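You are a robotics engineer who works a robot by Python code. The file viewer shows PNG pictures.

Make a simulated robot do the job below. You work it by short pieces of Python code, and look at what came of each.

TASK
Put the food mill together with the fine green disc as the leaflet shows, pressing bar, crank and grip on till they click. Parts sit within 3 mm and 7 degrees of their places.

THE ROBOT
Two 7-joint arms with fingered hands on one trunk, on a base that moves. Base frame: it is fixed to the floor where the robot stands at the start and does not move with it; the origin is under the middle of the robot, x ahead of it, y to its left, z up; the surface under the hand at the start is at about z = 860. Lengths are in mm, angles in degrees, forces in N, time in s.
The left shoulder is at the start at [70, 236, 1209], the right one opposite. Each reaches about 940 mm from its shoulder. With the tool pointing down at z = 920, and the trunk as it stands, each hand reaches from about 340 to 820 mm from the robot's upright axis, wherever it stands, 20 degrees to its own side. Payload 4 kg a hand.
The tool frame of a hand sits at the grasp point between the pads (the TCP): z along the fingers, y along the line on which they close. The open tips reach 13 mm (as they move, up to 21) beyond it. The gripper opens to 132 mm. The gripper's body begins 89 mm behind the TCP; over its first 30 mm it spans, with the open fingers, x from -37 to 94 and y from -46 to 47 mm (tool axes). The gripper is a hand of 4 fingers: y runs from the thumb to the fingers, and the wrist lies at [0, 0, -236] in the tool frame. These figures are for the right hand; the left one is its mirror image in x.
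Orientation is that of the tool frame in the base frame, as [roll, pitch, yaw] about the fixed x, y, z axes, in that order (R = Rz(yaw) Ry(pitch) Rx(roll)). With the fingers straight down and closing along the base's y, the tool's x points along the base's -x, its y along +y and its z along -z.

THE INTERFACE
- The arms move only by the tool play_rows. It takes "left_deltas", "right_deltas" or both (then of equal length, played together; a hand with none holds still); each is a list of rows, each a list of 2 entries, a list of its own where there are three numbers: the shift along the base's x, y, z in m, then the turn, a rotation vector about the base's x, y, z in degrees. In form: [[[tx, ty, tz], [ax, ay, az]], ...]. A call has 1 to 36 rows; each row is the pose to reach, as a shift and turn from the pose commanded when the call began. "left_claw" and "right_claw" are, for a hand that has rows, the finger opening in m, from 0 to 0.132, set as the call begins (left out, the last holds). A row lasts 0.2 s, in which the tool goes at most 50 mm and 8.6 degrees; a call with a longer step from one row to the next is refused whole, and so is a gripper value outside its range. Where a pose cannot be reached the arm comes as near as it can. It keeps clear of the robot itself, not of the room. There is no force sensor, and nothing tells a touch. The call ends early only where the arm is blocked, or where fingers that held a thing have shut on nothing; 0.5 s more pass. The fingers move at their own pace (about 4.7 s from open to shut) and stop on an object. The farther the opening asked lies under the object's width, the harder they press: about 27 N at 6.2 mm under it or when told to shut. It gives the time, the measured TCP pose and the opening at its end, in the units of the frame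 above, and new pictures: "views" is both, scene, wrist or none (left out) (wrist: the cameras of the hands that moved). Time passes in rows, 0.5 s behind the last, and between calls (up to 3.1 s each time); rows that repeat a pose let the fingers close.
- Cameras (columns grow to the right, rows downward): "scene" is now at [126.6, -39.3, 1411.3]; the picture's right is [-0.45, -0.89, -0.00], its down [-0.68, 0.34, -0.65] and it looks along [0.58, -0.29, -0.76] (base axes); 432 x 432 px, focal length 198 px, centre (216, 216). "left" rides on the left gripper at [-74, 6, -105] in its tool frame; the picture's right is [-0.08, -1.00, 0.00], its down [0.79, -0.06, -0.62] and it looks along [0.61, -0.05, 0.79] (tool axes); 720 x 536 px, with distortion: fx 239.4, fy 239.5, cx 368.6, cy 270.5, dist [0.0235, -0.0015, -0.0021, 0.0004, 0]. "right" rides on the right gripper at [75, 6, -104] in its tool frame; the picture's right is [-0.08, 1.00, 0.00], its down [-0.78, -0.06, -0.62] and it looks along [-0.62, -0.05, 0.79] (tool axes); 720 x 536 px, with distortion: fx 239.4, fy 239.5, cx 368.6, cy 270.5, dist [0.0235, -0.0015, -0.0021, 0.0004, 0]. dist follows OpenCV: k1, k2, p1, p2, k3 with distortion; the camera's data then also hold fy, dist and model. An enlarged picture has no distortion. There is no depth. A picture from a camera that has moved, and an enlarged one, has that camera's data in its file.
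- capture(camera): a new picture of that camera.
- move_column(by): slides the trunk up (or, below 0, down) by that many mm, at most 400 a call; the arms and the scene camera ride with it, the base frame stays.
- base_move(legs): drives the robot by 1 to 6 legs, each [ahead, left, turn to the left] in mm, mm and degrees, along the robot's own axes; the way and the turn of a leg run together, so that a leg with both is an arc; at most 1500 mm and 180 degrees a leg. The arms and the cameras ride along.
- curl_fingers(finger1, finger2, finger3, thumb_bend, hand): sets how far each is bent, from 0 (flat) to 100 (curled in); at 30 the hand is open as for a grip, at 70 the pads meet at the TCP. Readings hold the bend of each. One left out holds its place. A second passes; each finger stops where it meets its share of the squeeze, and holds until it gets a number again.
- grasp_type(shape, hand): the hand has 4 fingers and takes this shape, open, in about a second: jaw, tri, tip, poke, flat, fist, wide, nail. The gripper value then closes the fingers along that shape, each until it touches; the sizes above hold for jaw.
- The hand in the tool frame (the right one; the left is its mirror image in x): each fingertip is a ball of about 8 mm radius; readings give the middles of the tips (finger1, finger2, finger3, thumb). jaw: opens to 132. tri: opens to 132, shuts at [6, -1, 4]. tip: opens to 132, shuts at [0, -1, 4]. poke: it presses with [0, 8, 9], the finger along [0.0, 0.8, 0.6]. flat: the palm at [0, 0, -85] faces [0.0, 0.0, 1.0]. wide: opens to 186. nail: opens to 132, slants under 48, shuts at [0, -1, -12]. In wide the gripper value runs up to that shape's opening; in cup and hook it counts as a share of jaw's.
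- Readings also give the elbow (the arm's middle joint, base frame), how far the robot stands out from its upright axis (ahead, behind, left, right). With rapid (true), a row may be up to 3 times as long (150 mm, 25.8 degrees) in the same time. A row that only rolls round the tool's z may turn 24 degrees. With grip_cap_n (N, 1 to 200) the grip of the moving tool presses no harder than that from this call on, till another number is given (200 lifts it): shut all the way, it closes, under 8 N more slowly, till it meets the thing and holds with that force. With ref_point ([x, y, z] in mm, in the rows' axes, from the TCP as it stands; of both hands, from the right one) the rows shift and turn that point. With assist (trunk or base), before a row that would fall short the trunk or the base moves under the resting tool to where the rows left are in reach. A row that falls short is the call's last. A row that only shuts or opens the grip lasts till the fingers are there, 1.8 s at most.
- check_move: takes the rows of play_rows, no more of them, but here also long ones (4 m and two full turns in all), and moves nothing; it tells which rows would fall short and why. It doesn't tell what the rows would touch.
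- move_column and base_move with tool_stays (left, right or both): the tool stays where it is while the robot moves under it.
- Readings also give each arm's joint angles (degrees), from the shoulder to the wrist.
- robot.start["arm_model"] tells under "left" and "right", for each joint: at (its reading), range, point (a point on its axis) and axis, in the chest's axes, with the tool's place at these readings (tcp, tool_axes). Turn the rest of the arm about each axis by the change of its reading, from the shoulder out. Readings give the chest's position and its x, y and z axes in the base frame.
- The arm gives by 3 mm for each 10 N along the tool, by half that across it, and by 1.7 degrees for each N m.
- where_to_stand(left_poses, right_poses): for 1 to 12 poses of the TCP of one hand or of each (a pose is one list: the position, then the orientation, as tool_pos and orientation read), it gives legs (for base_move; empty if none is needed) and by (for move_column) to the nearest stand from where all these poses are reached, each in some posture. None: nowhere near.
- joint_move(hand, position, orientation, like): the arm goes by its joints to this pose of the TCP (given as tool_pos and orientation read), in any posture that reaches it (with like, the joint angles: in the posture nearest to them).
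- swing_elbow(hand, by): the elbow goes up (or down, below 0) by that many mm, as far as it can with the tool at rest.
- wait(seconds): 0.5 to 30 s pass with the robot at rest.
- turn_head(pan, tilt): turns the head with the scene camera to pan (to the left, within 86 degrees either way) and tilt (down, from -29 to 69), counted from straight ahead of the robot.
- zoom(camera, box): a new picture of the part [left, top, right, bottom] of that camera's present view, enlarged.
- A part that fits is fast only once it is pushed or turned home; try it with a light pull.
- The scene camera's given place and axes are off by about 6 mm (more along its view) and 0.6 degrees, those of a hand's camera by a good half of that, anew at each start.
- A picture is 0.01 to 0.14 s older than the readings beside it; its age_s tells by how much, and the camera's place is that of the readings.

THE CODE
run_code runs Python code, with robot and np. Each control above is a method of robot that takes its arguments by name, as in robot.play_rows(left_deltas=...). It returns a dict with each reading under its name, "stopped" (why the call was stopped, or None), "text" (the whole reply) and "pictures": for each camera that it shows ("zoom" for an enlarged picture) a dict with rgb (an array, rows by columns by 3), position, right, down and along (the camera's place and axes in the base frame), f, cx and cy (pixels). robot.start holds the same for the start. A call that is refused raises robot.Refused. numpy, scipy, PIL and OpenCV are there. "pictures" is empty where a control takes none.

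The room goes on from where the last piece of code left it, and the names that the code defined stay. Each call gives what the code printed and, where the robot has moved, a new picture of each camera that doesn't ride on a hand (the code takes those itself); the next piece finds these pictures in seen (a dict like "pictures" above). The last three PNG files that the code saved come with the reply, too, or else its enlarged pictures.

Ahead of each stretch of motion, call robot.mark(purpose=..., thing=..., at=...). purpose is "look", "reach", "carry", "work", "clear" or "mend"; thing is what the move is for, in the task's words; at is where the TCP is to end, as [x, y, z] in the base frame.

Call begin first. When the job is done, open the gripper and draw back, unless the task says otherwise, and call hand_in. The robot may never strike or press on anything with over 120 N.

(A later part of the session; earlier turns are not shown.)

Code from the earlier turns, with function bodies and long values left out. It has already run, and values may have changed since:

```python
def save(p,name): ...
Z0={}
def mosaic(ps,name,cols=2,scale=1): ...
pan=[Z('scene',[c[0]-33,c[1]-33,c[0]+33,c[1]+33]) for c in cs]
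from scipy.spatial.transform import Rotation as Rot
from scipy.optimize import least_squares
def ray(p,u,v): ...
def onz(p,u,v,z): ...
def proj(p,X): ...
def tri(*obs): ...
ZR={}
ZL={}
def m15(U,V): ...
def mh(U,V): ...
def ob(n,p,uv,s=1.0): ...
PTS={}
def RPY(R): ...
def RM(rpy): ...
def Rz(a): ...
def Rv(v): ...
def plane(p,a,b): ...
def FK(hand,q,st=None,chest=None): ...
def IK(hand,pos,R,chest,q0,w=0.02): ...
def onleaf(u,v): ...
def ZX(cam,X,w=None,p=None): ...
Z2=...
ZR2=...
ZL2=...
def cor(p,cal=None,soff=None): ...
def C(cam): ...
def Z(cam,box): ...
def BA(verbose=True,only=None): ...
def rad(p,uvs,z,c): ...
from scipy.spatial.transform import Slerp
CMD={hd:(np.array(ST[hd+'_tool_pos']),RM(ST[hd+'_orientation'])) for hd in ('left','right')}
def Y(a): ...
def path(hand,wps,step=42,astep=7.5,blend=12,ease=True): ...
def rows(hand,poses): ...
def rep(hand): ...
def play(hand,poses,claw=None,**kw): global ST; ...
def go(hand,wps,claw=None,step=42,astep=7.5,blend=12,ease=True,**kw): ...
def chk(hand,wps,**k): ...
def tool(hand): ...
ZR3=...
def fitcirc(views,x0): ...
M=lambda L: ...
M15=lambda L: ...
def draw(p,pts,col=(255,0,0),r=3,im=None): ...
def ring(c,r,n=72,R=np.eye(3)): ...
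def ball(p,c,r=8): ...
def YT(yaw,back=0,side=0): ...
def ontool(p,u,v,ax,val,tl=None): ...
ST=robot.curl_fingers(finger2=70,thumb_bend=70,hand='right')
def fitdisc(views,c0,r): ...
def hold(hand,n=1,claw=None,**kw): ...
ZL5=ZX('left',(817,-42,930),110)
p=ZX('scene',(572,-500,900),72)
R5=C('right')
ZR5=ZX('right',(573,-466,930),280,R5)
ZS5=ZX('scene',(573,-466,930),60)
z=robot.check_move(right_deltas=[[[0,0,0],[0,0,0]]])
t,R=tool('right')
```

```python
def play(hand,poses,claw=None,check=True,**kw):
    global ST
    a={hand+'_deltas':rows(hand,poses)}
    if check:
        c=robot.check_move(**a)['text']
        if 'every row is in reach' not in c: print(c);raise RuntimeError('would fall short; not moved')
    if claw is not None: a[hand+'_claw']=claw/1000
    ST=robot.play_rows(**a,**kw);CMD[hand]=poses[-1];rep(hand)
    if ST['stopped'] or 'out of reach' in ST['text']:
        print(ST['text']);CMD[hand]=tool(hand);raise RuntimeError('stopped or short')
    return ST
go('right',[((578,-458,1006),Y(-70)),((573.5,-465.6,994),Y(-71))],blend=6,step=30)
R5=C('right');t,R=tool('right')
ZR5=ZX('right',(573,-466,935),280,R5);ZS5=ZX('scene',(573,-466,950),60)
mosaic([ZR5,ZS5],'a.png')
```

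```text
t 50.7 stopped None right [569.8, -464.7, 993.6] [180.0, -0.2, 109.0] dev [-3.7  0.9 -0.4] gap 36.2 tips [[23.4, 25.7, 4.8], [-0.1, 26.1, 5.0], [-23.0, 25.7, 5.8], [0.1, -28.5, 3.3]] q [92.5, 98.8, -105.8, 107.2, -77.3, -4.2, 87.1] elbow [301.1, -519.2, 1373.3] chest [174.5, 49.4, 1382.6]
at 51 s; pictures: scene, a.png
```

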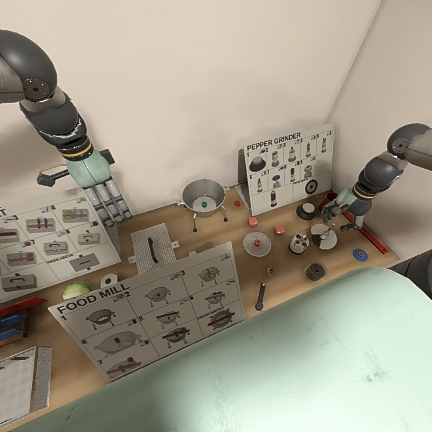

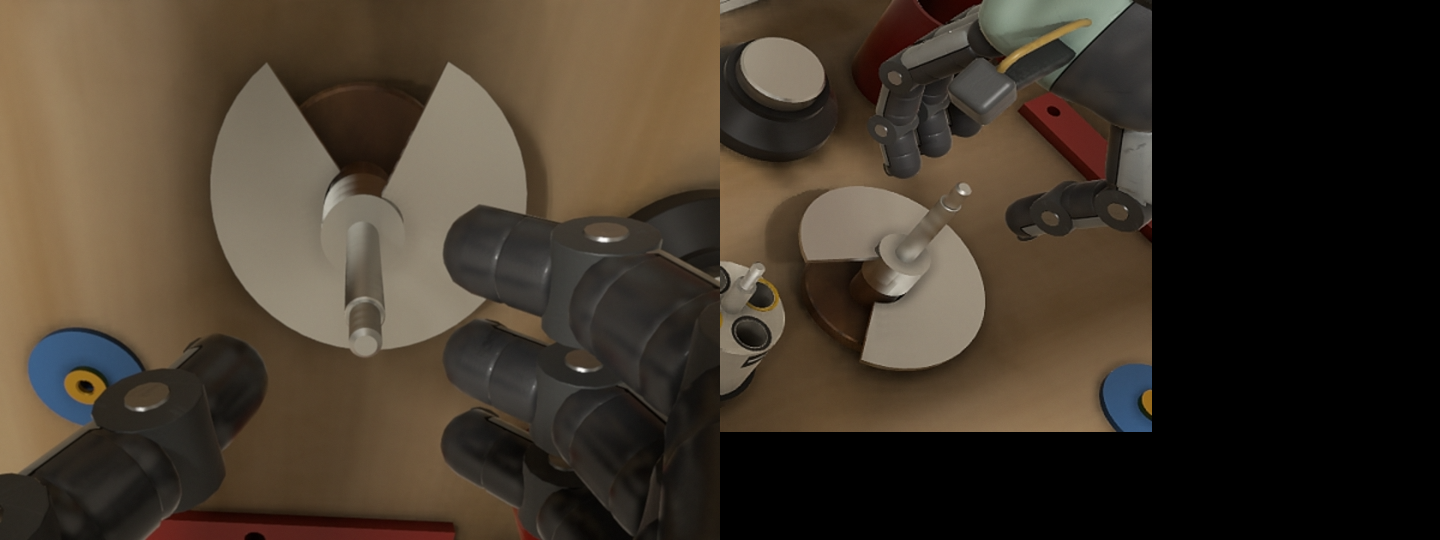

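```python
a=onz(cor(ZR5),365,344,976);b=onz(cor(ZR5),362.5,234,910.7);print(a,b)
ob('rtop',ZR5,(365,344));ob('rlo',ZR5,(267,63));ob('rhi',ZR5,(448,63));ob('blue',ZR5,(86,386))
ZRrot=ZR5
CMD['right']=(CMD['right'][0]+[-2.5,.4,0],CMD['right'][1])
def dev(hand='right'): return np.array(ST[hand+'_tool_pos'])-CMD[hand][0]
tg=np.r_[((a+b)/2)[:2],930]-dev()*[.7,.7,0]
go('right',[(tg,None)],step=25)
R5=C('right');t,R=tool('right')
ZR5=ZX('right',(573,-466,925),400,R5);ZS5=ZX('scene',(573,-466,950),60)
mosaic([ZR5,ZS5],'a.png');print(R.T@(a-t),R.T@(b-t))
```

```text
[ 574.2 -466.9  976. ] [ 574.  -465.4  910.7]
t 51.9 stopped None right [574.0, -467.6, 930.0] [180.0, -0.2, 109.1] dev [-1.  -1.1  0. ] gap 36.2 tips [[23.4, 25.7, 4.8], [-0.1, 26.1, 5.0], [-23.0, 25.7, 5.8], [0.1, -28.5, 3.3]] q [85.8, 94.1, -112.1, 102.0, -64.0, -4.9, 85.7] elbow [324.4, -518.1, 1369.5] chest [174.7, 49.3, 1382.6]
[  0.8   0.5 -46. ] [ 2.   0.7 19.3]
at 52 s; pictures: scene, a.png
```

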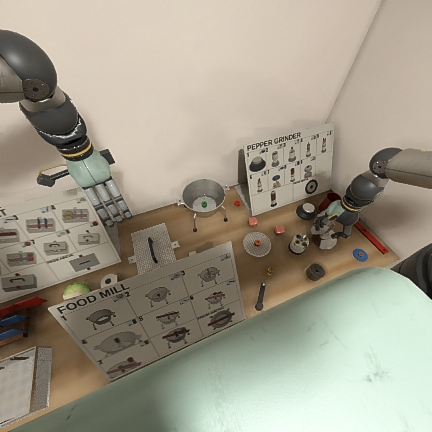

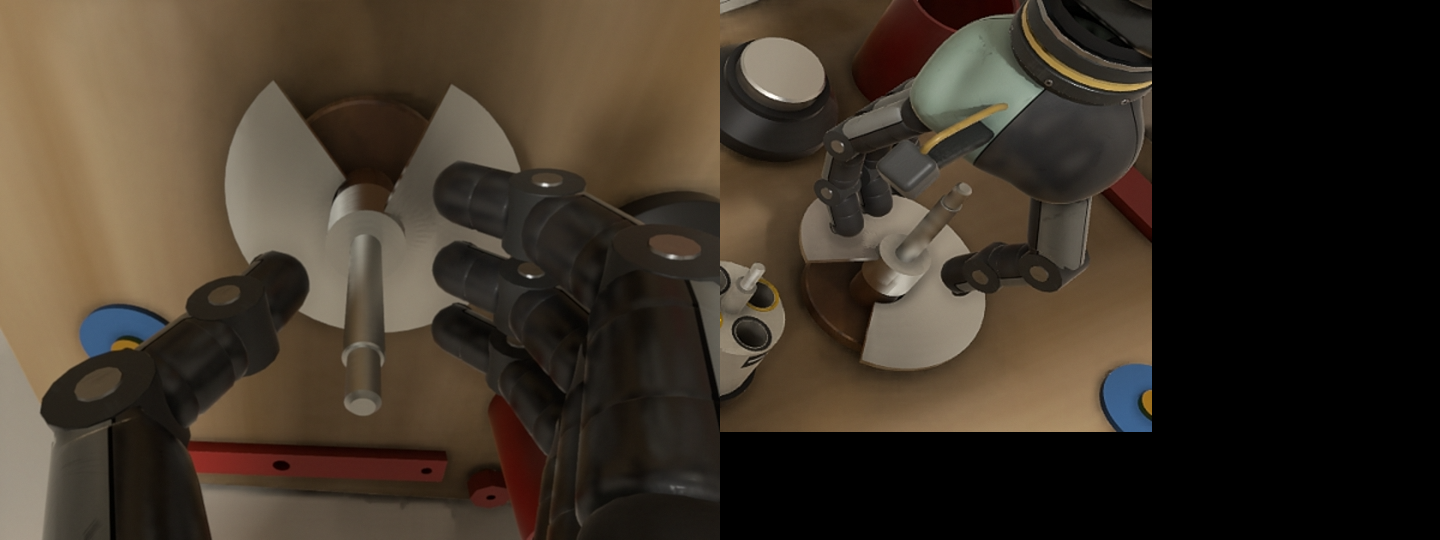

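```python
ZRrot2=ZR5;TLrot2=tool('right')
a,e=tri((cor(ZRrot),365,344),(cor(ZR5),363,405));b,e2=tri((cor(ZRrot),362.5,234),(cor(ZR5),366,246));print(a,e,b,e2)
a=onz(cor(ZR5),363,405,976);b=onz(cor(ZR5),366,246,910.7);print(R.T@(a-t),R.T@(b-t))
ob('rtop',ZR5,(363,405));ob('rlo',ZR5,(273,81));ob('rhi',ZR5,(452,85))
off=(a+b)/2-t;off[2]=0;off=off+R@[0,.8,0];print(off)
play('right',[(CMD['right'][0]+off,CMD['right'][1])]*7,claw=0,grip_cap_n=7.5)
R5=C('right');t,R=tool('right')
ZR5=ZX('right',(573,-466,925),400,R5);ZS5=ZX('scene',(573,-466,950),60)
mosaic([ZR5,ZS5],'a.png')
```

```text
[ 574.2 -465.7  978. ] [0.3 0.3] [ 573.8 -463.7  915.6] [0.3 0.3]
[ -0.5   0.8 -46. ] [ 1.   1.1 19.3]
[1.6 0.8 0. ]
t 53.8 stopped None right [578.2, -466.5, 929.7] [180.0, -0.2, 109.1] dev [ 1.6 -0.8 -0.3] gap 4.5 tips [[22.8, 6.6, 3.9], [0.0, 10.3, 6.3], [-23.0, 5.5, 4.8], [-0.2, -13.1, 3.5]] q [85.8, 93.9, -112.1, 101.9, -64.0, -4.9, 85.9] elbow [324.7, -516.4, 1370.2] chest [174.7, 49.3, 1382.6]
at 54 s; pictures: scene, a.png
```

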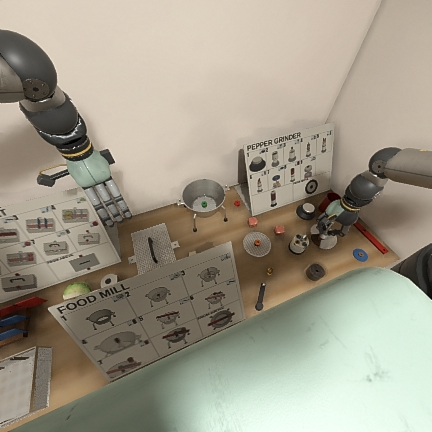

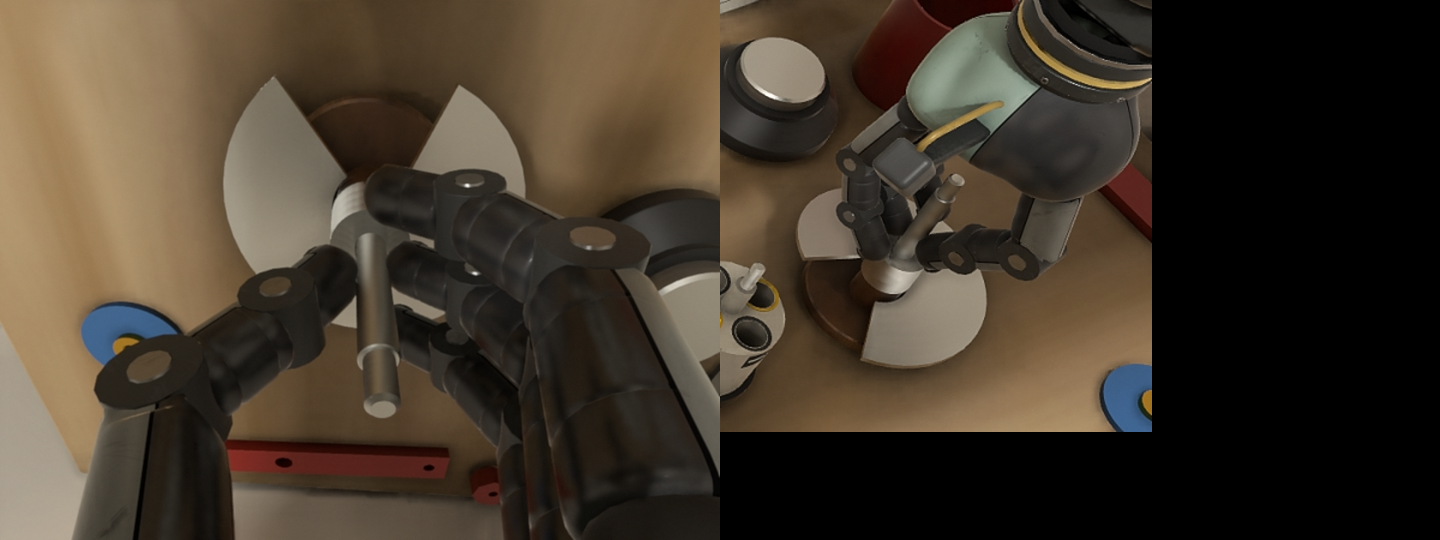

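```python
robot.mark(purpose='carry',thing='blade',at=[818,-43,968])
p0=CMD['right'][0]+R@[0,-2.2,0]
go('right',[(p0+[0,0,3],YT(-71,0,3)),(p0+[0,0,48],None)],step=12,astep=3,blend=1)
R5=C('right');t,R=tool('right')
ZR5=ZX('right',t+[0,0,-5],400,R5);ZS5=ZX('scene',t+[0,0,-25],60)
mosaic([ZR5,ZS5],'a.png')
print('motor top',tri((cor(Z0['rotor']),*m15(129,996)),(cor(ZL['rotor']),*mh(243,799)),(cor(ZL2['rotor']),*mh(87,818))))
```

```text
t 55.7 stopped None right [575.6, -468.4, 978.0] [177.1, -0.1, 109.0] dev [ 1.1 -1.9  0. ] gap 4.4 tips [[23.4, 3.7, 3.9], [0.3, 10.6, 5.9], [-23.2, 4.4, 2.5], [0.3, -12.0, 2.8]] q [92.4, 100.0, -108.8, 106.9, -71.4, -4.9, 85.1] elbow [293.3, -522.9, 1374.7] chest [174.7, 49.1, 1382.8]
motor top (array([ 560.3, -348.3,  971.1]), array([0.1, 0.2, 0.2]))
at 56 s; pictures: scene, a.png
```

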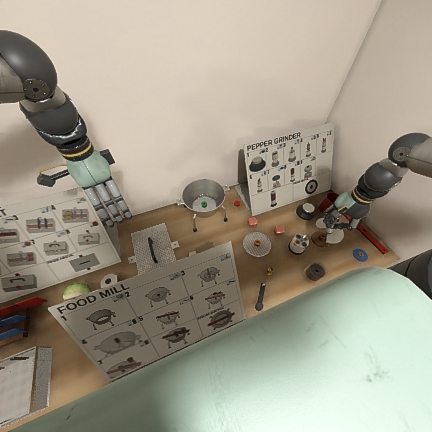

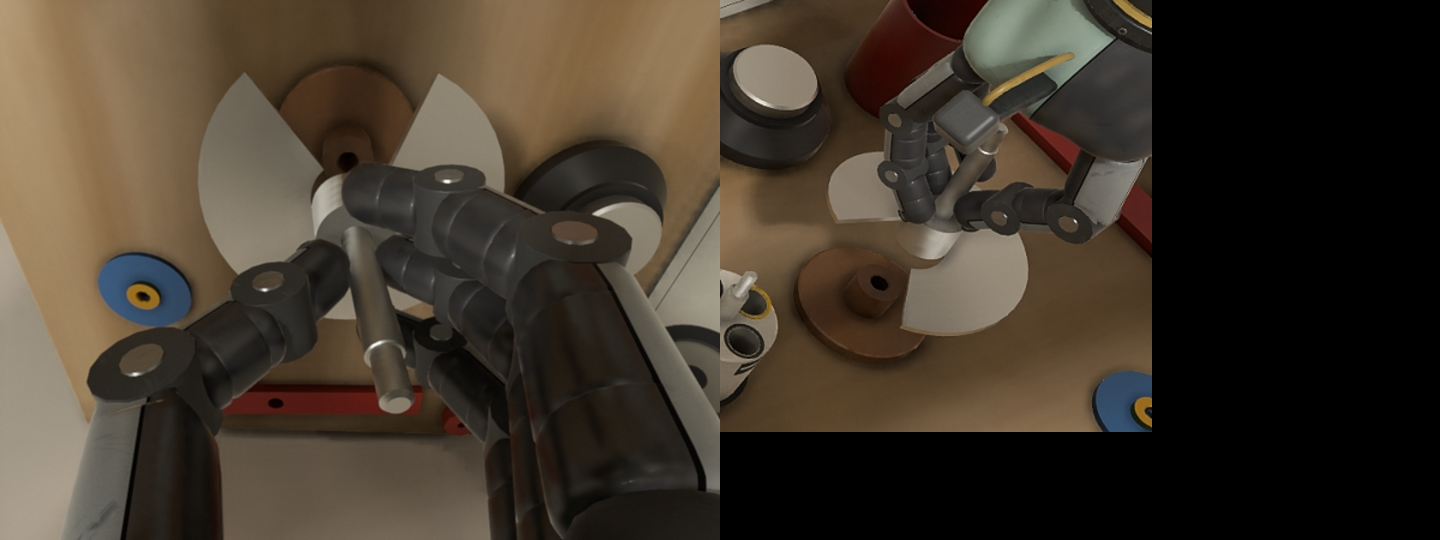

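```python
def pol(r,a,z): return np.array([r*np.cos(np.radians(a)),r*np.sin(np.radians(a)),z])
RMOD=dict(top=np.array([0,0,65.6]),hi=pol(52,-30.1,-1),lo=pol(52,30.1,-30.3))
def pnp(mod,obs,c0,R0):
    def f(x):
        R=Rv(x[3:])@R0;res=[]
        for n,p,uv,w in obs:
            o,d=ray(cor(p),*uv);v=R@mod[n]+x[:3]-o;res.append((v-d*(v@d))*w)
        return np.concatenate(res)
    s=least_squares(f,np.r_[c0,0,0,0]);return s.x[:3],Rv(s.x[3:])@R0,np.linalg.norm(s.fun.reshape(-1,3),axis=1)
c,Rr,e=pnp(RMOD,[('top',ZRrot2,(363,405),1),('lo',ZRrot2,(273,81),1),('hi',ZRrot2,(452,85),1)],[574,-466,911],Rz(109));print('on stand',c,RPY(Rr),e)
c,Rr,e=pnp(RMOD,[('top',ZRrot,(365,344),1),('lo',ZRrot,(267,63),1),('hi',ZRrot,(448,63),1)],[574,-466,911],Rz(109));print('on stand',c,RPY(Rr),e)
o1=[('top',ZR5,(397,404),1),('lo',ZR5,(245,73),1),('hi',ZR5,(439,73),1)]
for o in (o1,o1+[('lo',ZS5,(902-720,326),.4),('hi',ZS5,(836-720,220),.4)]):
    c,Rr,e=pnp(RMOD,o,[574,-466,960],Rz(109));print('held',c,RPY(Rr),e,'in tool',R.T@(c-t),(R.T@Rr[:,2]).round(3).tolist())
print('stand top',tri((cor(ZR5),348,160),(cor(ZS5),879-720,283)))
```

```text
on stand [ 574.8 -466.5  911.3] [ -0.2  -0.3 109. ] [0. 0. 0.]
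on stand [ 574.4 -466.4  909.6] [ -0.3  -0.7 108.8] [0. 0. 0.]
held [ 574.9 -466.5  959.1] [  4.4  -3.9 110.1] [0. 0. 0.] in tool [ 2.  -1.  18.9] [-0.065, 0.128, -0.99]
held [ 575.5 -466.8  956.7] [  4.1  -6.  110.9] [0.3 0.2 0.3 0.7 0.6] in tool [ 1.6 -0.7 21.3] [-0.1, 0.124, -0.987]
stand top (array([ 573. , -465.6,  888.6]), array([0.5, 0.5]))
at 56 s; pictures: none, as the robot has not moved
```

```python
c1,Rr1,_=pnp(RMOD,o1,[574,-466,960],Rz(109))
Rr=Slerp([0,1],Rot.from_matrix([Rr,Rr1]))(.5).as_matrix();c=(c+c1)/2
Rrel=R.T@Rr;crel=R.T@(c-t)
Rt=Rz(187.6)@Rrel.T;GS=PTS['gseat'].copy()
pt_=np.array([GS[0],GS[1],974])-Rt@crel;print(pt_,RPY(Rt))
sl=Slerp([0,1],Rot.from_matrix([CMD['right'][1],Rt]))
W=[((655,-440,992),sl(.15).as_matrix()),((700,-330,1020),sl(.4).as_matrix()),((760,-190,1072),sl(.72).as_matrix()),((pt_[0],pt_[1],1072),Rt),(pt_,None)]
go('right',W,step=32,blend=14)
R5=C('right');t,R=tool('right')
ZR5=ZX('right',t+[0,0,-5],400,R5);ZS5=ZX('scene',t+[0,0,-15],48);ZL5=ZX('left',t+[0,0,-20],120)
mosaic([ZR5,ZL5,ZS5],'a.png')
```

```text
[818.4 -44.5 994.1] [ 172.7    4.7 -174.3]
t 60.3 stopped None right [819.5, -43.6, 995.4] [172.7, 4.8, -174.5] dev [1.1 0.9 1.3] gap 3.7 tips [[23.4, 3.7, 3.9], [0.0, 9.2, 5.9], [-23.2, 4.4, 2.5], [-0.1, -12.7, 3.7]] q [94.0, 31.0, -111.6, 79.5, -62.4, 7.5, 52.4] elbow [605.5, -281.1, 1394.4] chest [175.7, 51.4, 1382.9]
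at 60 s; pictures: scene, a.png
```

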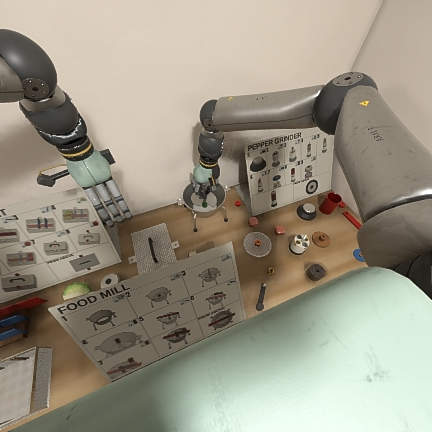

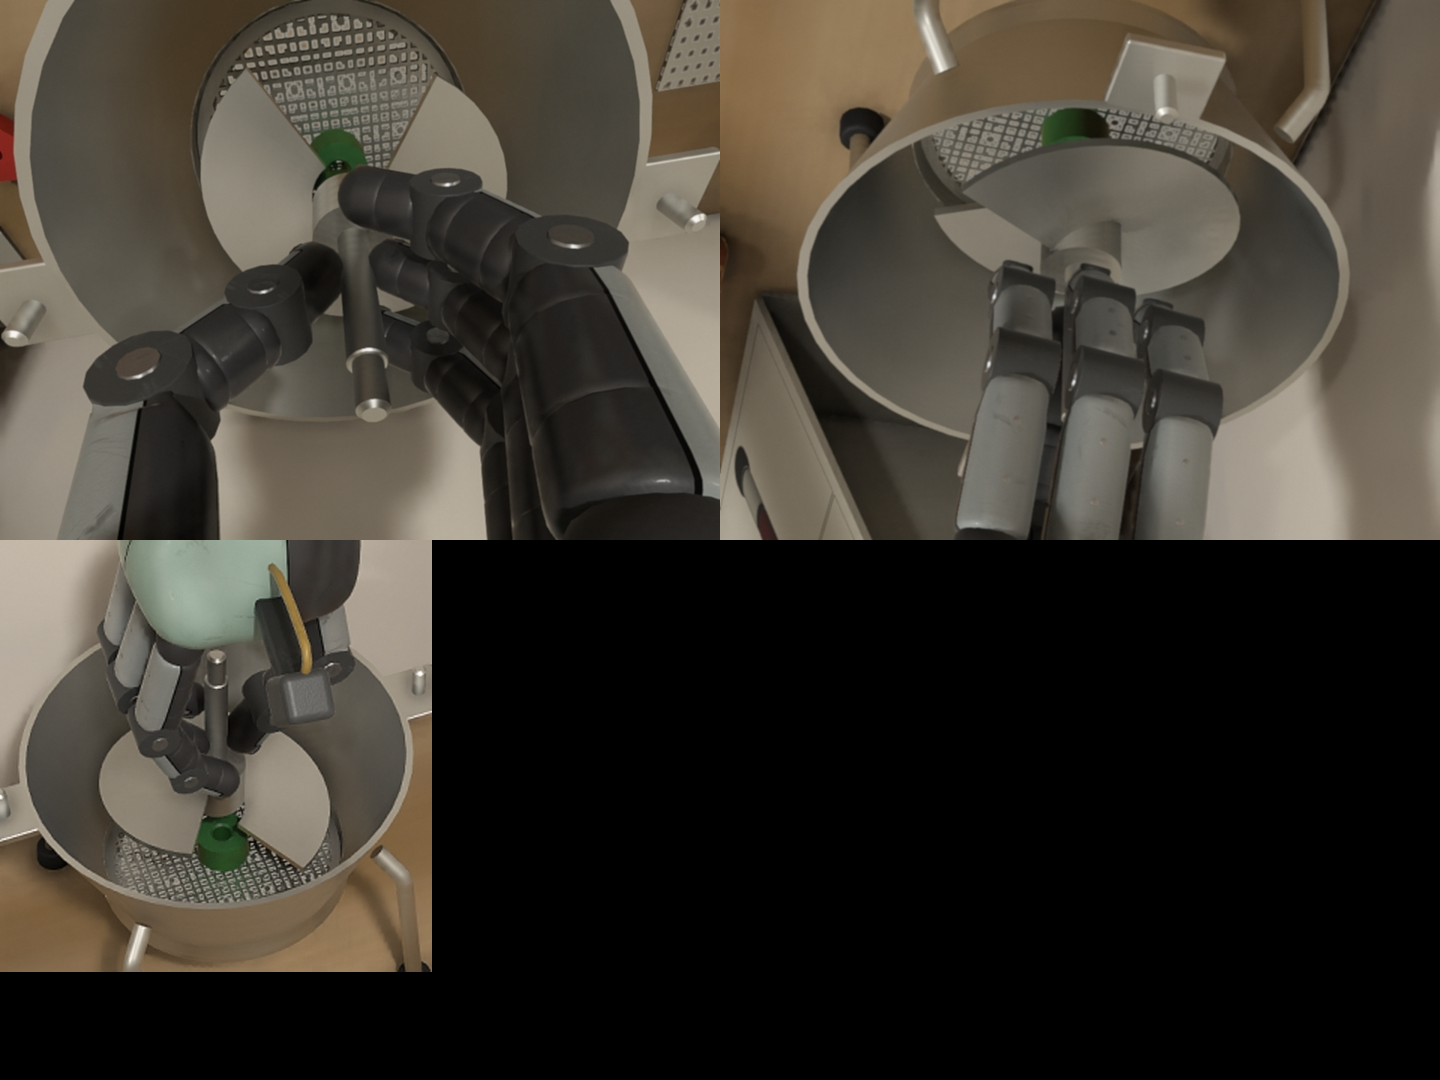

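```python
o1=[('top',ZR5,(372,410),1),('lo',ZR5,(247,70),1),('hi',ZR5,(438,76),1)]
o2=[('lo',ZS5,(305,866-540),.5),('hi',ZS5,(192,852-540),.5),('top',ZS5,(217,657-540),.5),('hi',ZL5,mh(964,192),.7),('lo',ZL5,mh(934,215),.7)]
for o in (o1,o1+o2):
    c,Rr,e=pnp(RMOD,o,[818,-43,975],Rz(187));print('held',c,RPY(Rr),e,'in tool',R.T@(c-t),(R.T@Rr[:,2]).round(3).tolist(),'pin tip',c+Rr@[0,0,-32])
print('green',onz(cor(ZR5),339,170,928.1),onz(cor(ZS5),222,833-540,928.1))
print('pins',onz(cor(ZR5),13,337,999.6),onz(cor(ZR5),698,222,999.6))
z1=ZX('right',(818,-43,945),120,R5);z2=ZX('scene',(818,-43,945),24)
mosaic([z1,z2,pan[2]['rgb'],pan[3]['rgb']],'a.png')
```

```text
held [819.8 -43.8 975.2] [  -3.5    0.8 -174. ] [0. 0. 0.] in tool [ 1.5 -2.8 19.9] [-0.071, 0.065, -0.995] pin tip [820.  -41.8 943.3]
held [820.2 -43.5 974.5] [  -3.5   -0.2 -173.7] [0.4 0.1 0.3 0.3 0.4 0.6 0.5 0.3] in tool [ 1.  -2.6 20.7] [-0.088, 0.066, -0.994] pin tip [819.9 -41.6 942.6]
green [816.9 -43.2 928.1] [818.  -42.2 928.1]
pins [ 828.5 -138.2  999.6] [804.1  50.9 999.6]
at 60 s; pictures: a.png
```

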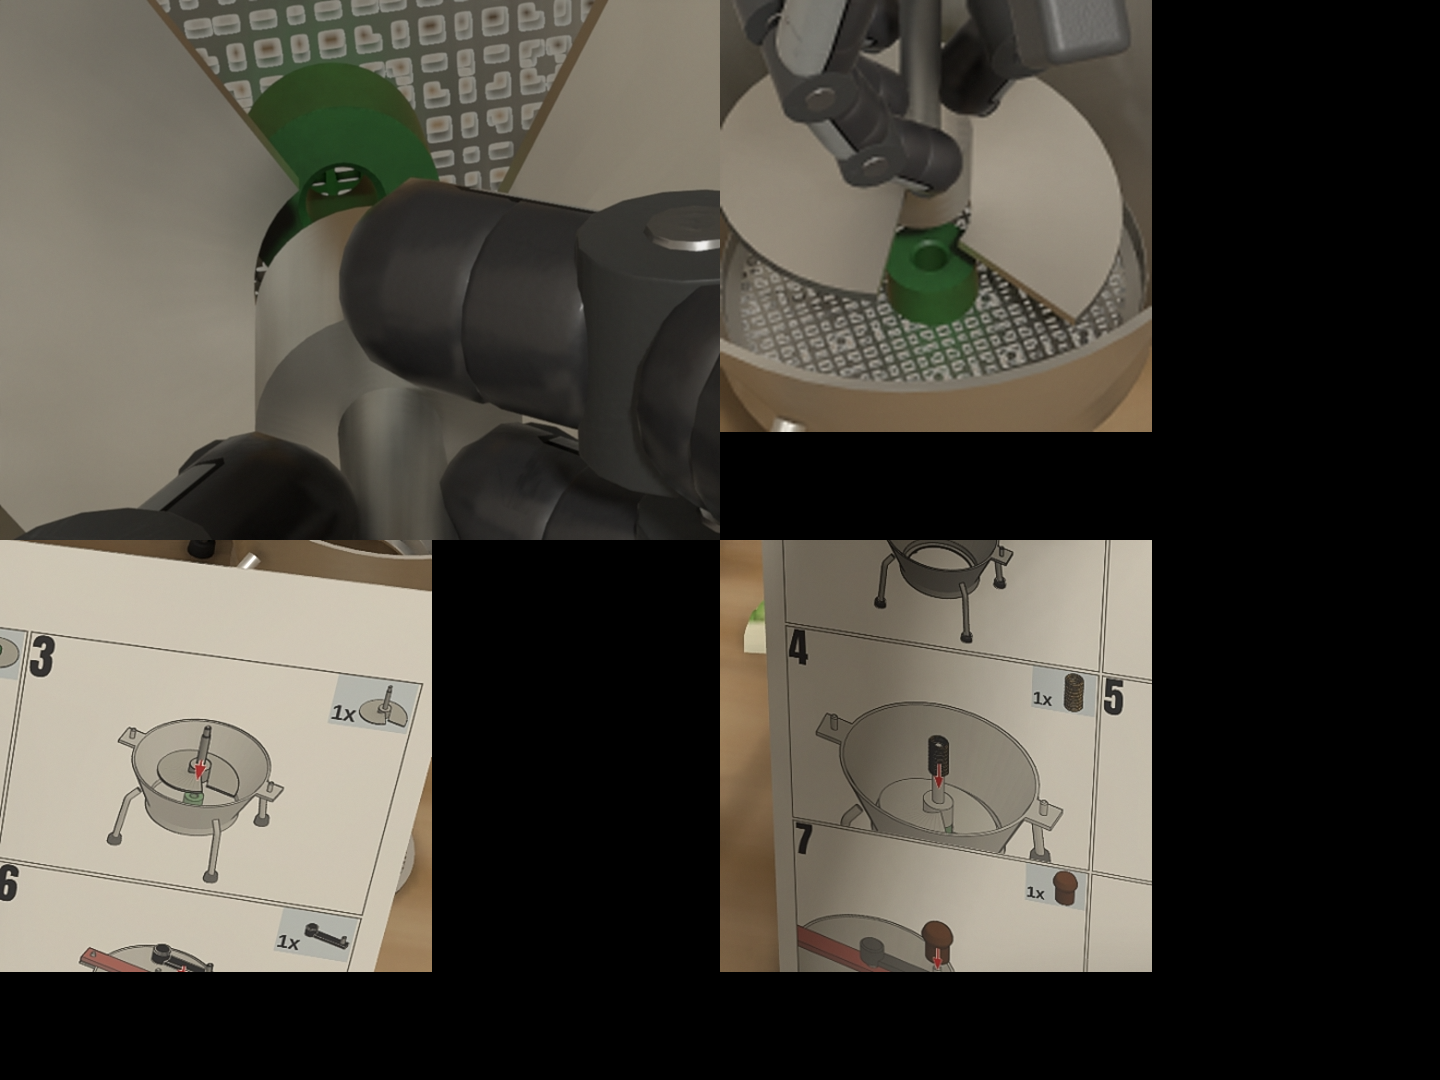

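```python
def aim(c,Ro,ct,Rt,hand='right',k=1.0):
    # new commanded pose that takes the held thing from (c,Ro) to (ct,Rt)
    t,R=tool(hand);D=Rt@Ro.T;tn=np.array(ct,float)+D@(t-c)
    return tn-k*dev(hand),D@CMD[hand][1]
p_,R_=aim(c,Rr,[817.6,-42.8,964.5],Rz(247.6),k=.5)
go('right',[(p_,R_)],step=10,astep=8)
R5=C('right');t,R=tool('right')
ZR5=ZX('right',t+[0,0,-5],400,R5);ZS5=ZX('scene',t+[0,0,-15],48);ZL5=ZX('left',t+[0,0,-20],120);z1=ZX('right',(818,-43,940),120,R5)
mosaic([ZR5,ZL5,ZS5,z1],'a.png')
```

```text
t 62.7 stopped None right [816.6, -42.9, 985.6] [175.9, 4.9, -112.6] dev [1.  0.6 0.9] gap 3.7 tips [[23.4, 3.7, 3.9], [0.0, 9.2, 5.9], [-23.2, 4.4, 2.5], [-0.1, -12.7, 3.7]] q [99.1, 23.3, -126.2, 73.4, -55.9, 21.3, -6.0] elbow [610.9, -240.9, 1419.8] chest [177.2, 51.3, 1385.4]
at 63 s; pictures: scene, a.png
```

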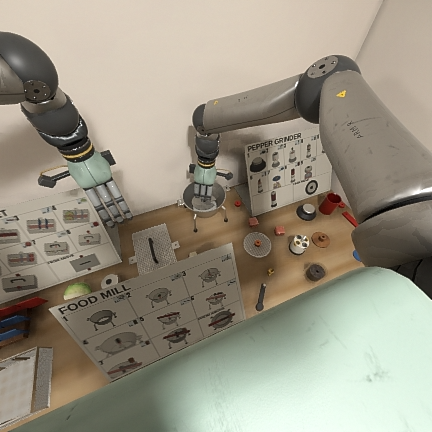

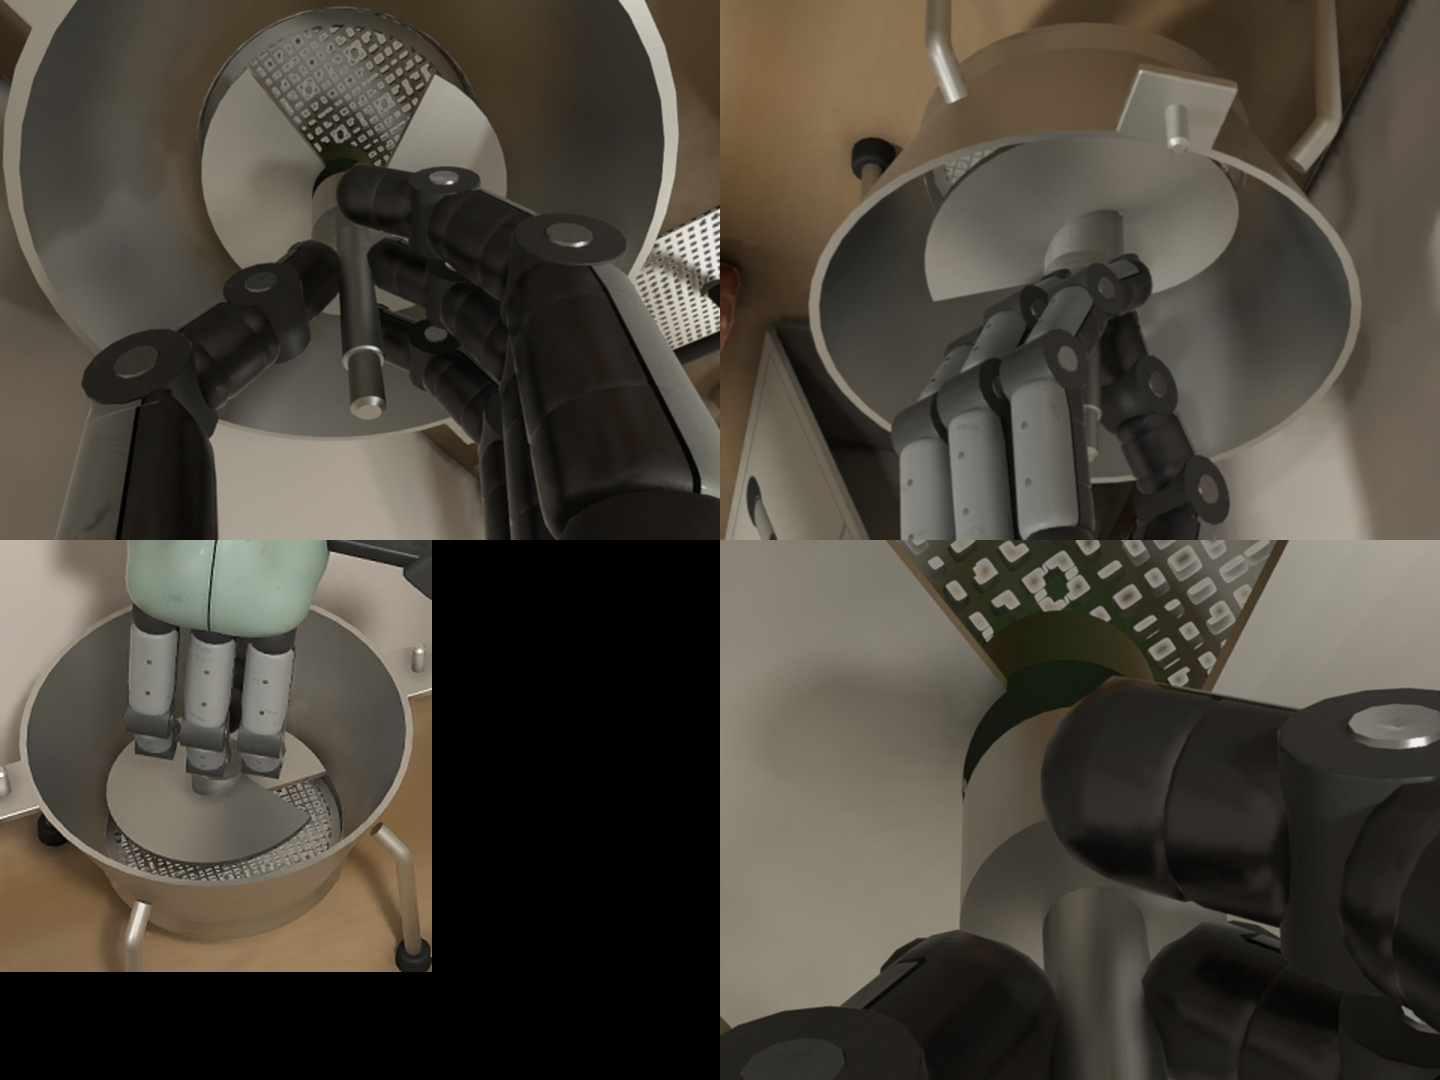

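```python
o1=[('top',ZR5,(369,408),1),('lo',ZR5,(248,68),1),('hi',ZR5,(439,73),1)]
o2=[('lo',ZS5,(328,772-540),.5),('hi',ZS5,(310,817-540),.5),('hi',ZL5,mh(934,301),.7),('top',ZL5,mh(1089,456),.4)]
for o in (o1,o1+o2):
    c,Rr,e=pnp(RMOD,o,[818,-43,965],Rz(247));print('held',c,RPY(Rr),e,'pin tip',c+Rr@[0,0,-31])
def fitxy(p,uvs,z,r,c0):
    P=np.array([onz(cor(p),u,v,z)[:2] for u,v in uvs]);s=least_squares(lambda x:np.linalg.norm(P-x,axis=1)-r,c0);return s.x,np.abs(s.fun).max()
print('green r',rad(ZR3['disc'],[(335,278),(414,267),(380,230),(367,316)],878,PTS['green']))
print('green top',fitxy(z1,M([(1006,680),(1070,659),(1120,668),(1035,665)]),928.1,11.8,[818,-43]),'base',fitxy(z1,M([(986,648),(1060,611),(1120,626),(1150,665)]),915,11.8,[818,-43]))
print('seat',fitxy(ZR5,[(195,150),(335,7),(235,50),(440,50),(470,100)],921.8,56.2,[818,-43]))
print('rim',fitxy(ZR5,[(3,160),(678,140),(330,440),(60,320),(640,270)],986.5,86,[818,-43]))
```

```text
held [817.7 -44.7 967. ] [  -0.8    2.2 -112.5] [0. 0. 0.] pin tip [817.7 -43.4 936. ]
held [817.6 -43.7 965.1] [  -1.4    0.5 -111.7] [0.1 0.3 0.4 0.5 0.8 0.5 0.4] pin tip [817.  -43.2 934.1]
green r [11.7 12.2 11.9 12.9]
green top (array([818.3, -43.3]), np.float64(0.12247422394450069)) base (array([818.4, -43.6]), np.float64(0.15821108003659567))
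seat (array([819.5, -43.5]), np.float64(1.0624521569878453))
rim (array([818.1, -44.5]), np.float64(0.7945847869469134))
at 63 s; pictures: none, as the robot has not moved
```

```python
p0=CMD['right'][0]
go('right',[(p0+[.8,.2,-4],None),(p0+[.8,.2,-17.5],None)],step=5,blend=1)
R5=C('right');t,R=tool('right')
ZR5=ZX('right',t+[0,0,-5],400,R5);ZS5=ZX('scene',t+[0,0,-15],48);ZL5=ZX('left',t+[0,0,-20],120);z1=ZX('right',(818,-43,935),120,R5)
mosaic([ZR5,ZL5,ZS5,z1],'a.png')
```

```text
t 64.0 stopped None right [817.9, -42.6, 968.7] [176.0, 4.9, -112.9] dev [1.5 0.7 1.5] gap 3.8 tips [[23.4, 3.7, 3.9], [0.0, 9.2, 5.9], [-23.2, 4.4, 2.5], [-0.1, -12.7, 3.7]] q [97.2, 22.7, -126.4, 71.9, -54.8, 20.7, -6.3] elbow [614.0, -238.8, 1411.5] chest [177.0, 51.3, 1385.5]
at 64 s; pictures: scene, a.png
```

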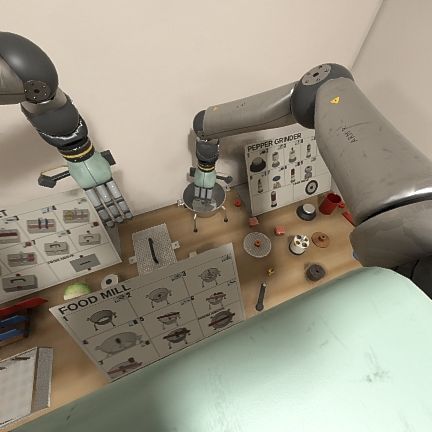

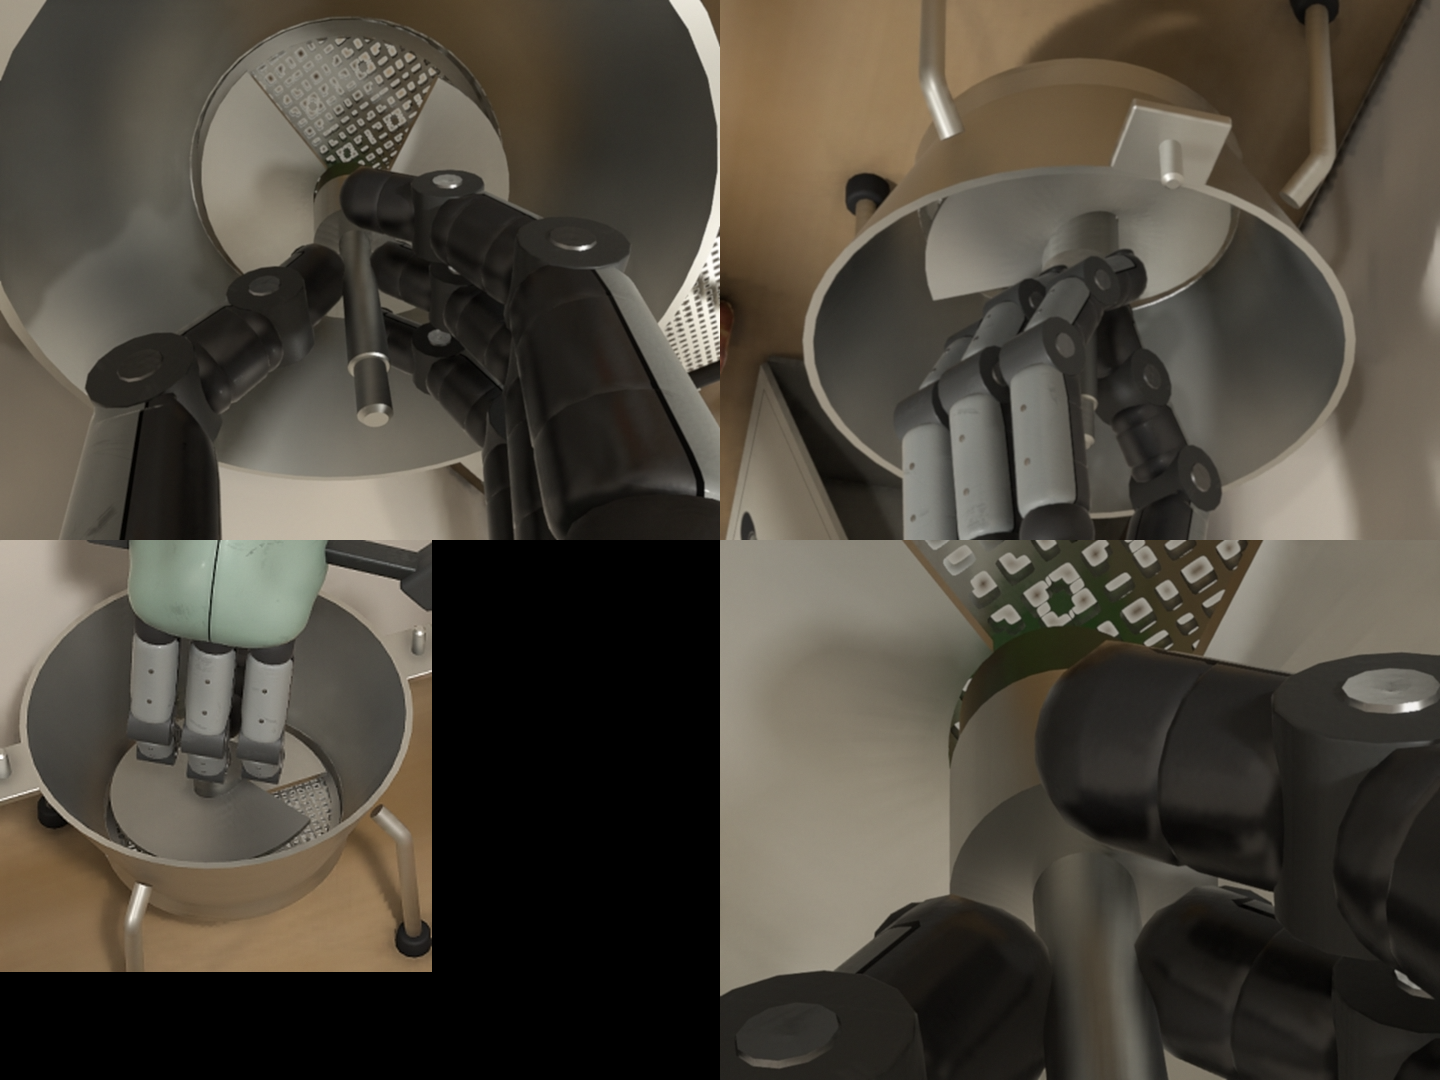

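```python
robot.mark(purpose='clear',thing='blade',at=[817,-43,1042])
p0,R0=CMD['right']
sl=Slerp([0,1],Rot.from_matrix([R0,YT(50,0,4)]))
play('right',[(p0+[0,0,dz],sl(f).as_matrix()) for dz,f in ((0,0),(0,0),(1,0),(4,0),(12,.05),(30,.25),(52,.55),(68,.85),(75,1))],claw=34)
R5=C('right');t,R=tool('right')
ZR5=ZX('right',(818,-43,970),330,R5);ZS5=ZX('scene',(818,-43,965),56);ZL5=ZX('left',(818,-43,975),120);z1=ZX('scene',(440,-170,880),60)
mosaic([ZR5,ZL5,ZS5,draw(z1,[PTS['spr'],PTS['cpin'],PTS['chub']])],'a.png')
```

```text
t 68.1 stopped None right [816.9, -43.6, 1042.7] [175.8, -0.2, -130.0] dev [ 0.5 -0.3  0.5] gap 32.9 tips [[22.5, 25.6, 5.0], [0.2, 24.8, 6.2], [-22.7, 25.1, 4.9], [0.1, -26.7, 3.8]] q [103.0, 21.6, -121.8, 71.8, -67.2, 23.5, 8.9] elbow [610.8, -227.9, 1446.4] chest [177.0, 51.5, 1385.4]
at 68 s; pictures: scene, a.png
```

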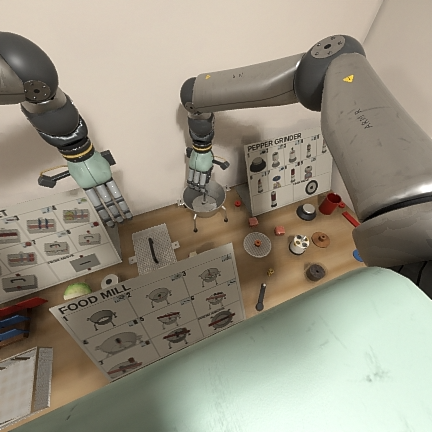

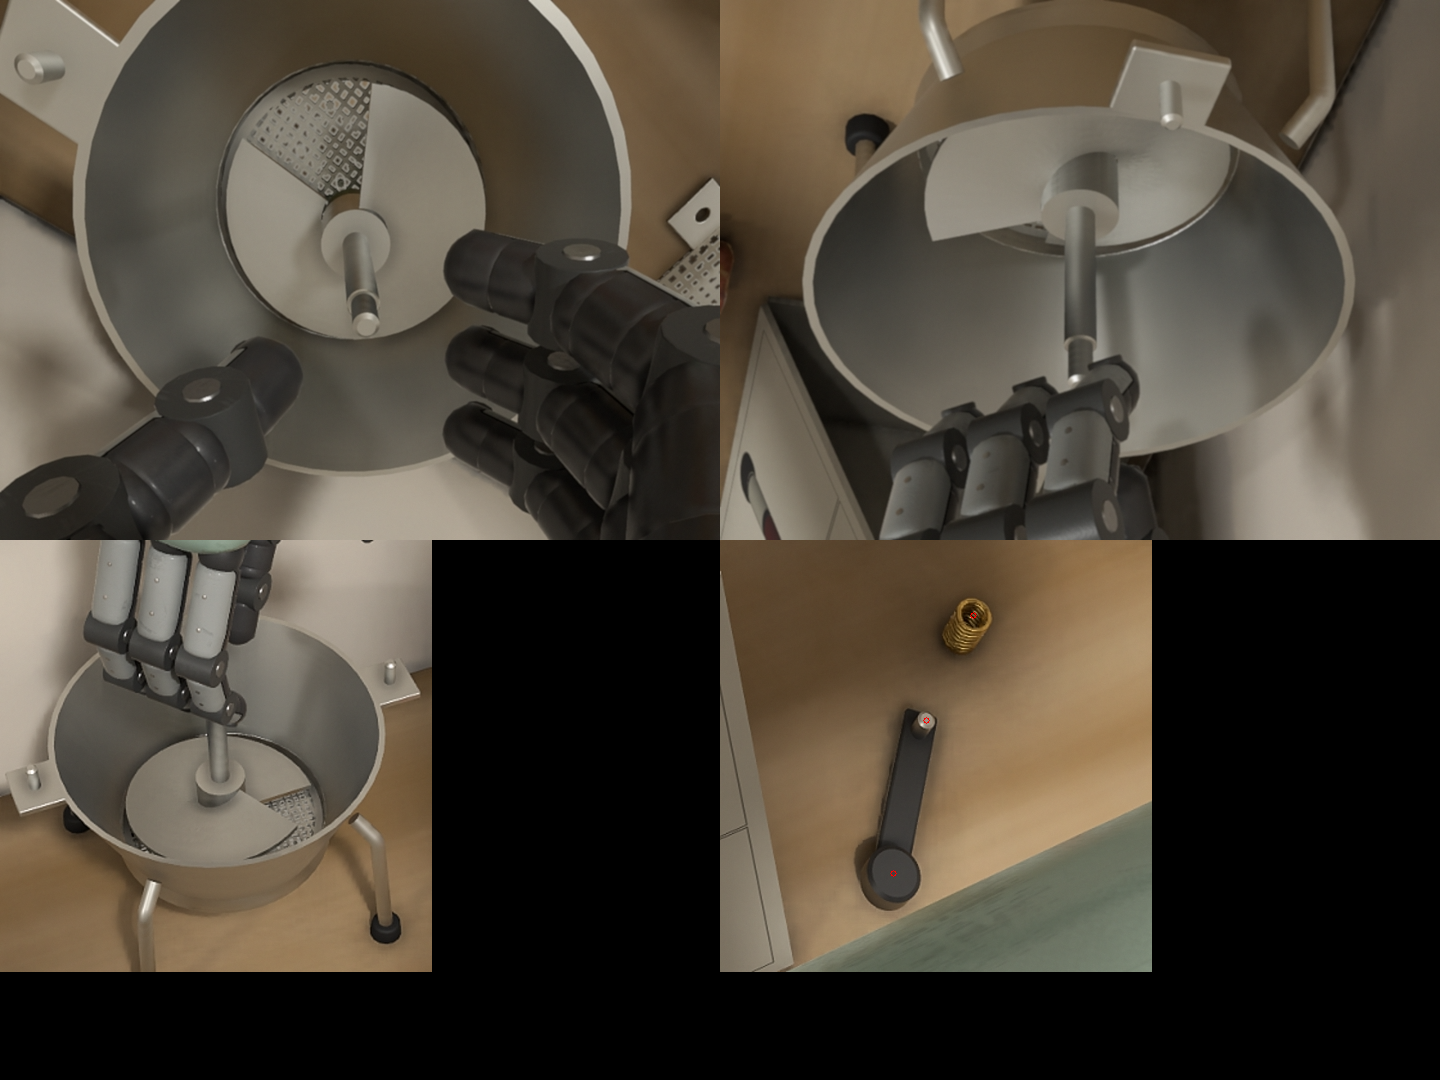

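```python
o=[('top',ZR5,(367,324),1),('lo',ZR5,(243,139),1),('hi',ZR5,(372,83),1),('lo',ZS5,(309,786-540),.5),('hi',ZS5,(297,826-540),.5),('hi',ZL5,mh(933,241),.7),('top',ZL5,mh(1080,380),.4)]
c,Rr,e=pnp(RMOD,o,[818,-43,950],Rz(247));print('rotor',c,RPY(Rr),e,'top',c+Rr@RMOD['top'])
SH=c+Rr@RMOD['top']
print('hub',tri((cor(ZR5),356,243),(cor(ZL5),*mh(1080,215)),(cor(ZS5),220,776-540)),'pinR',onz(cor(ZR5),27,67,999.7))
ob('pinR',ZR5,(27,67))
SP=PTS['spr'].copy()
robot.mark(purpose='reach',thing='spring',at=[SP[0],SP[1],891])
go('right',[((660,-165,1025),YT(35,0,4)),((505,-210,955),YT(22,0,4)),((SP[0],SP[1],920),YT(20,0,4))],blend=12)
R5=C('right');t,R=tool('right')
ZR5=ZX('right',SP,200,R5);ZS5=ZX('scene',SP,48)
mosaic([ZR5,ZS5],'a.png')
```

```text
rotor [817.6 -43.2 949.3] [  -0.5    0.1 -111. ] [0.3 0.5 0.1 0.8 0.7 0.7 0.1] top [ 818.1  -43.5 1014.9]
hub (array([818. , -43.3, 950.1]), array([1. , 0.5, 0.9])) pinR [ 829.9 -139.2  999.7]
t 71.6 stopped None right [496.6, -209.3, 919.3] [176.0, -0.1, -159.8] dev [ 2.4  0.7 -0.7] gap 32.9 tips [[22.5, 25.6, 5.0], [0.2, 24.8, 6.2], [-22.7, 25.1, 4.9], [0.1, -26.7, 3.8]] q [87.6, 73.4, -124.8, 134.6, -59.1, -22.7, 41.6] elbow [440.4, -478.7, 1360.1] chest [173.4, 50.4, 1381.7]
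at 72 s; pictures: scene, a.png
```

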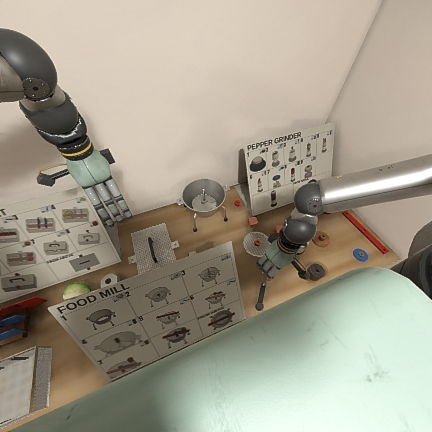

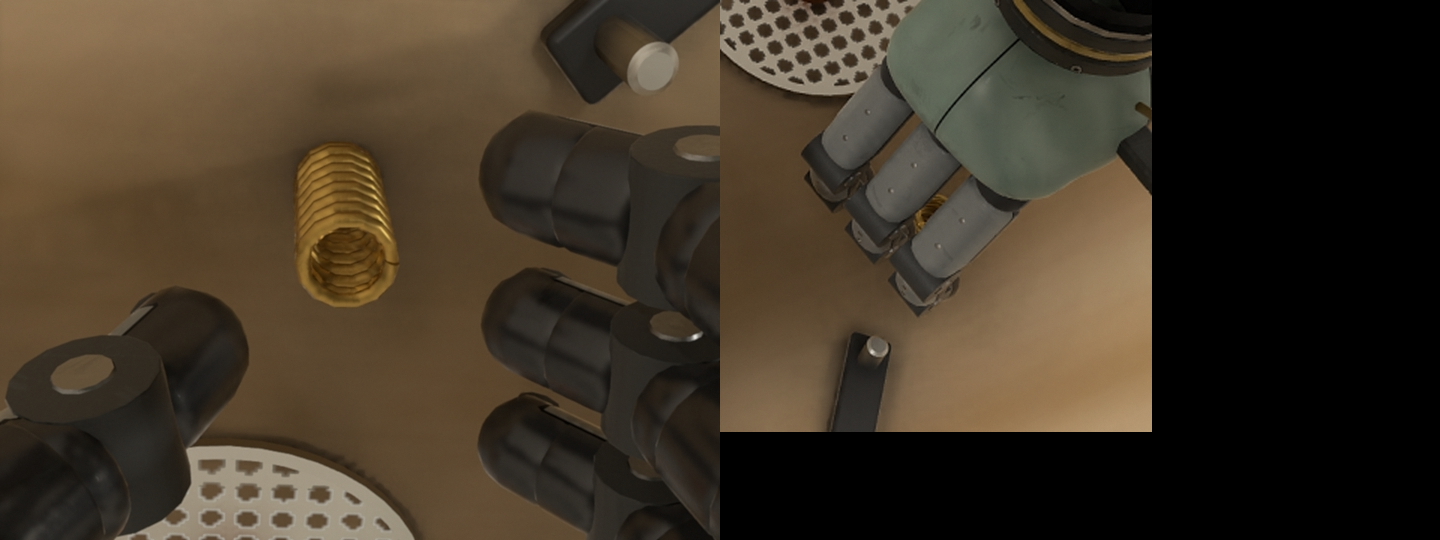

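```python
a=onz(cor(ZR5),347,262,895);print(a,rad(ZR5,[(296,262),(398,262),(310,262),(384,262)],895,a),onz(cor(ZR5),654,67,889))
ob('cpin',ZR5,(654,67))
ZRsp=ZR5
Rg=YT(-8,0,4)
tg=np.r_[a[:2],887]-Rg@[0,-.8,4.5]-dev()*[.4,.4,.5]
go('right',[(tg+[0,0,12],Rg),(tg,Rg)],step=12,blend=3)
R5=C('right');t,R=tool('right')
ZR5=ZX('right',a+[0,0,-10],200,R5);ZS5=ZX('scene',SP,48)
mosaic([ZR5,ZS5],'a.png');print(R.T@(np.r_[a[:2],887]-t))
```

```text
[ 494.2 -212.3  895. ] [8.5 8.6 6.2 6.2] [ 453.6 -173.2  889. ]
t 73.3 stopped None right [495.0, -213.1, 892.8] [175.9, -0.1, 172.1] dev [ 1.7 -1.   0.9] gap 32.9 tips [[22.5, 25.6, 5.0], [0.2, 24.8, 6.2], [-22.7, 25.1, 4.9], [0.1, -26.7, 3.8]] q [78.5, 73.9, -121.6, 131.9, -53.3, -27.9, 64.1] elbow [435.0, -480.6, 1342.8] chest [175.0, 49.6, 1383.3]
[0.9 0.3 5.8]
at 73 s; pictures: scene, a.png
```

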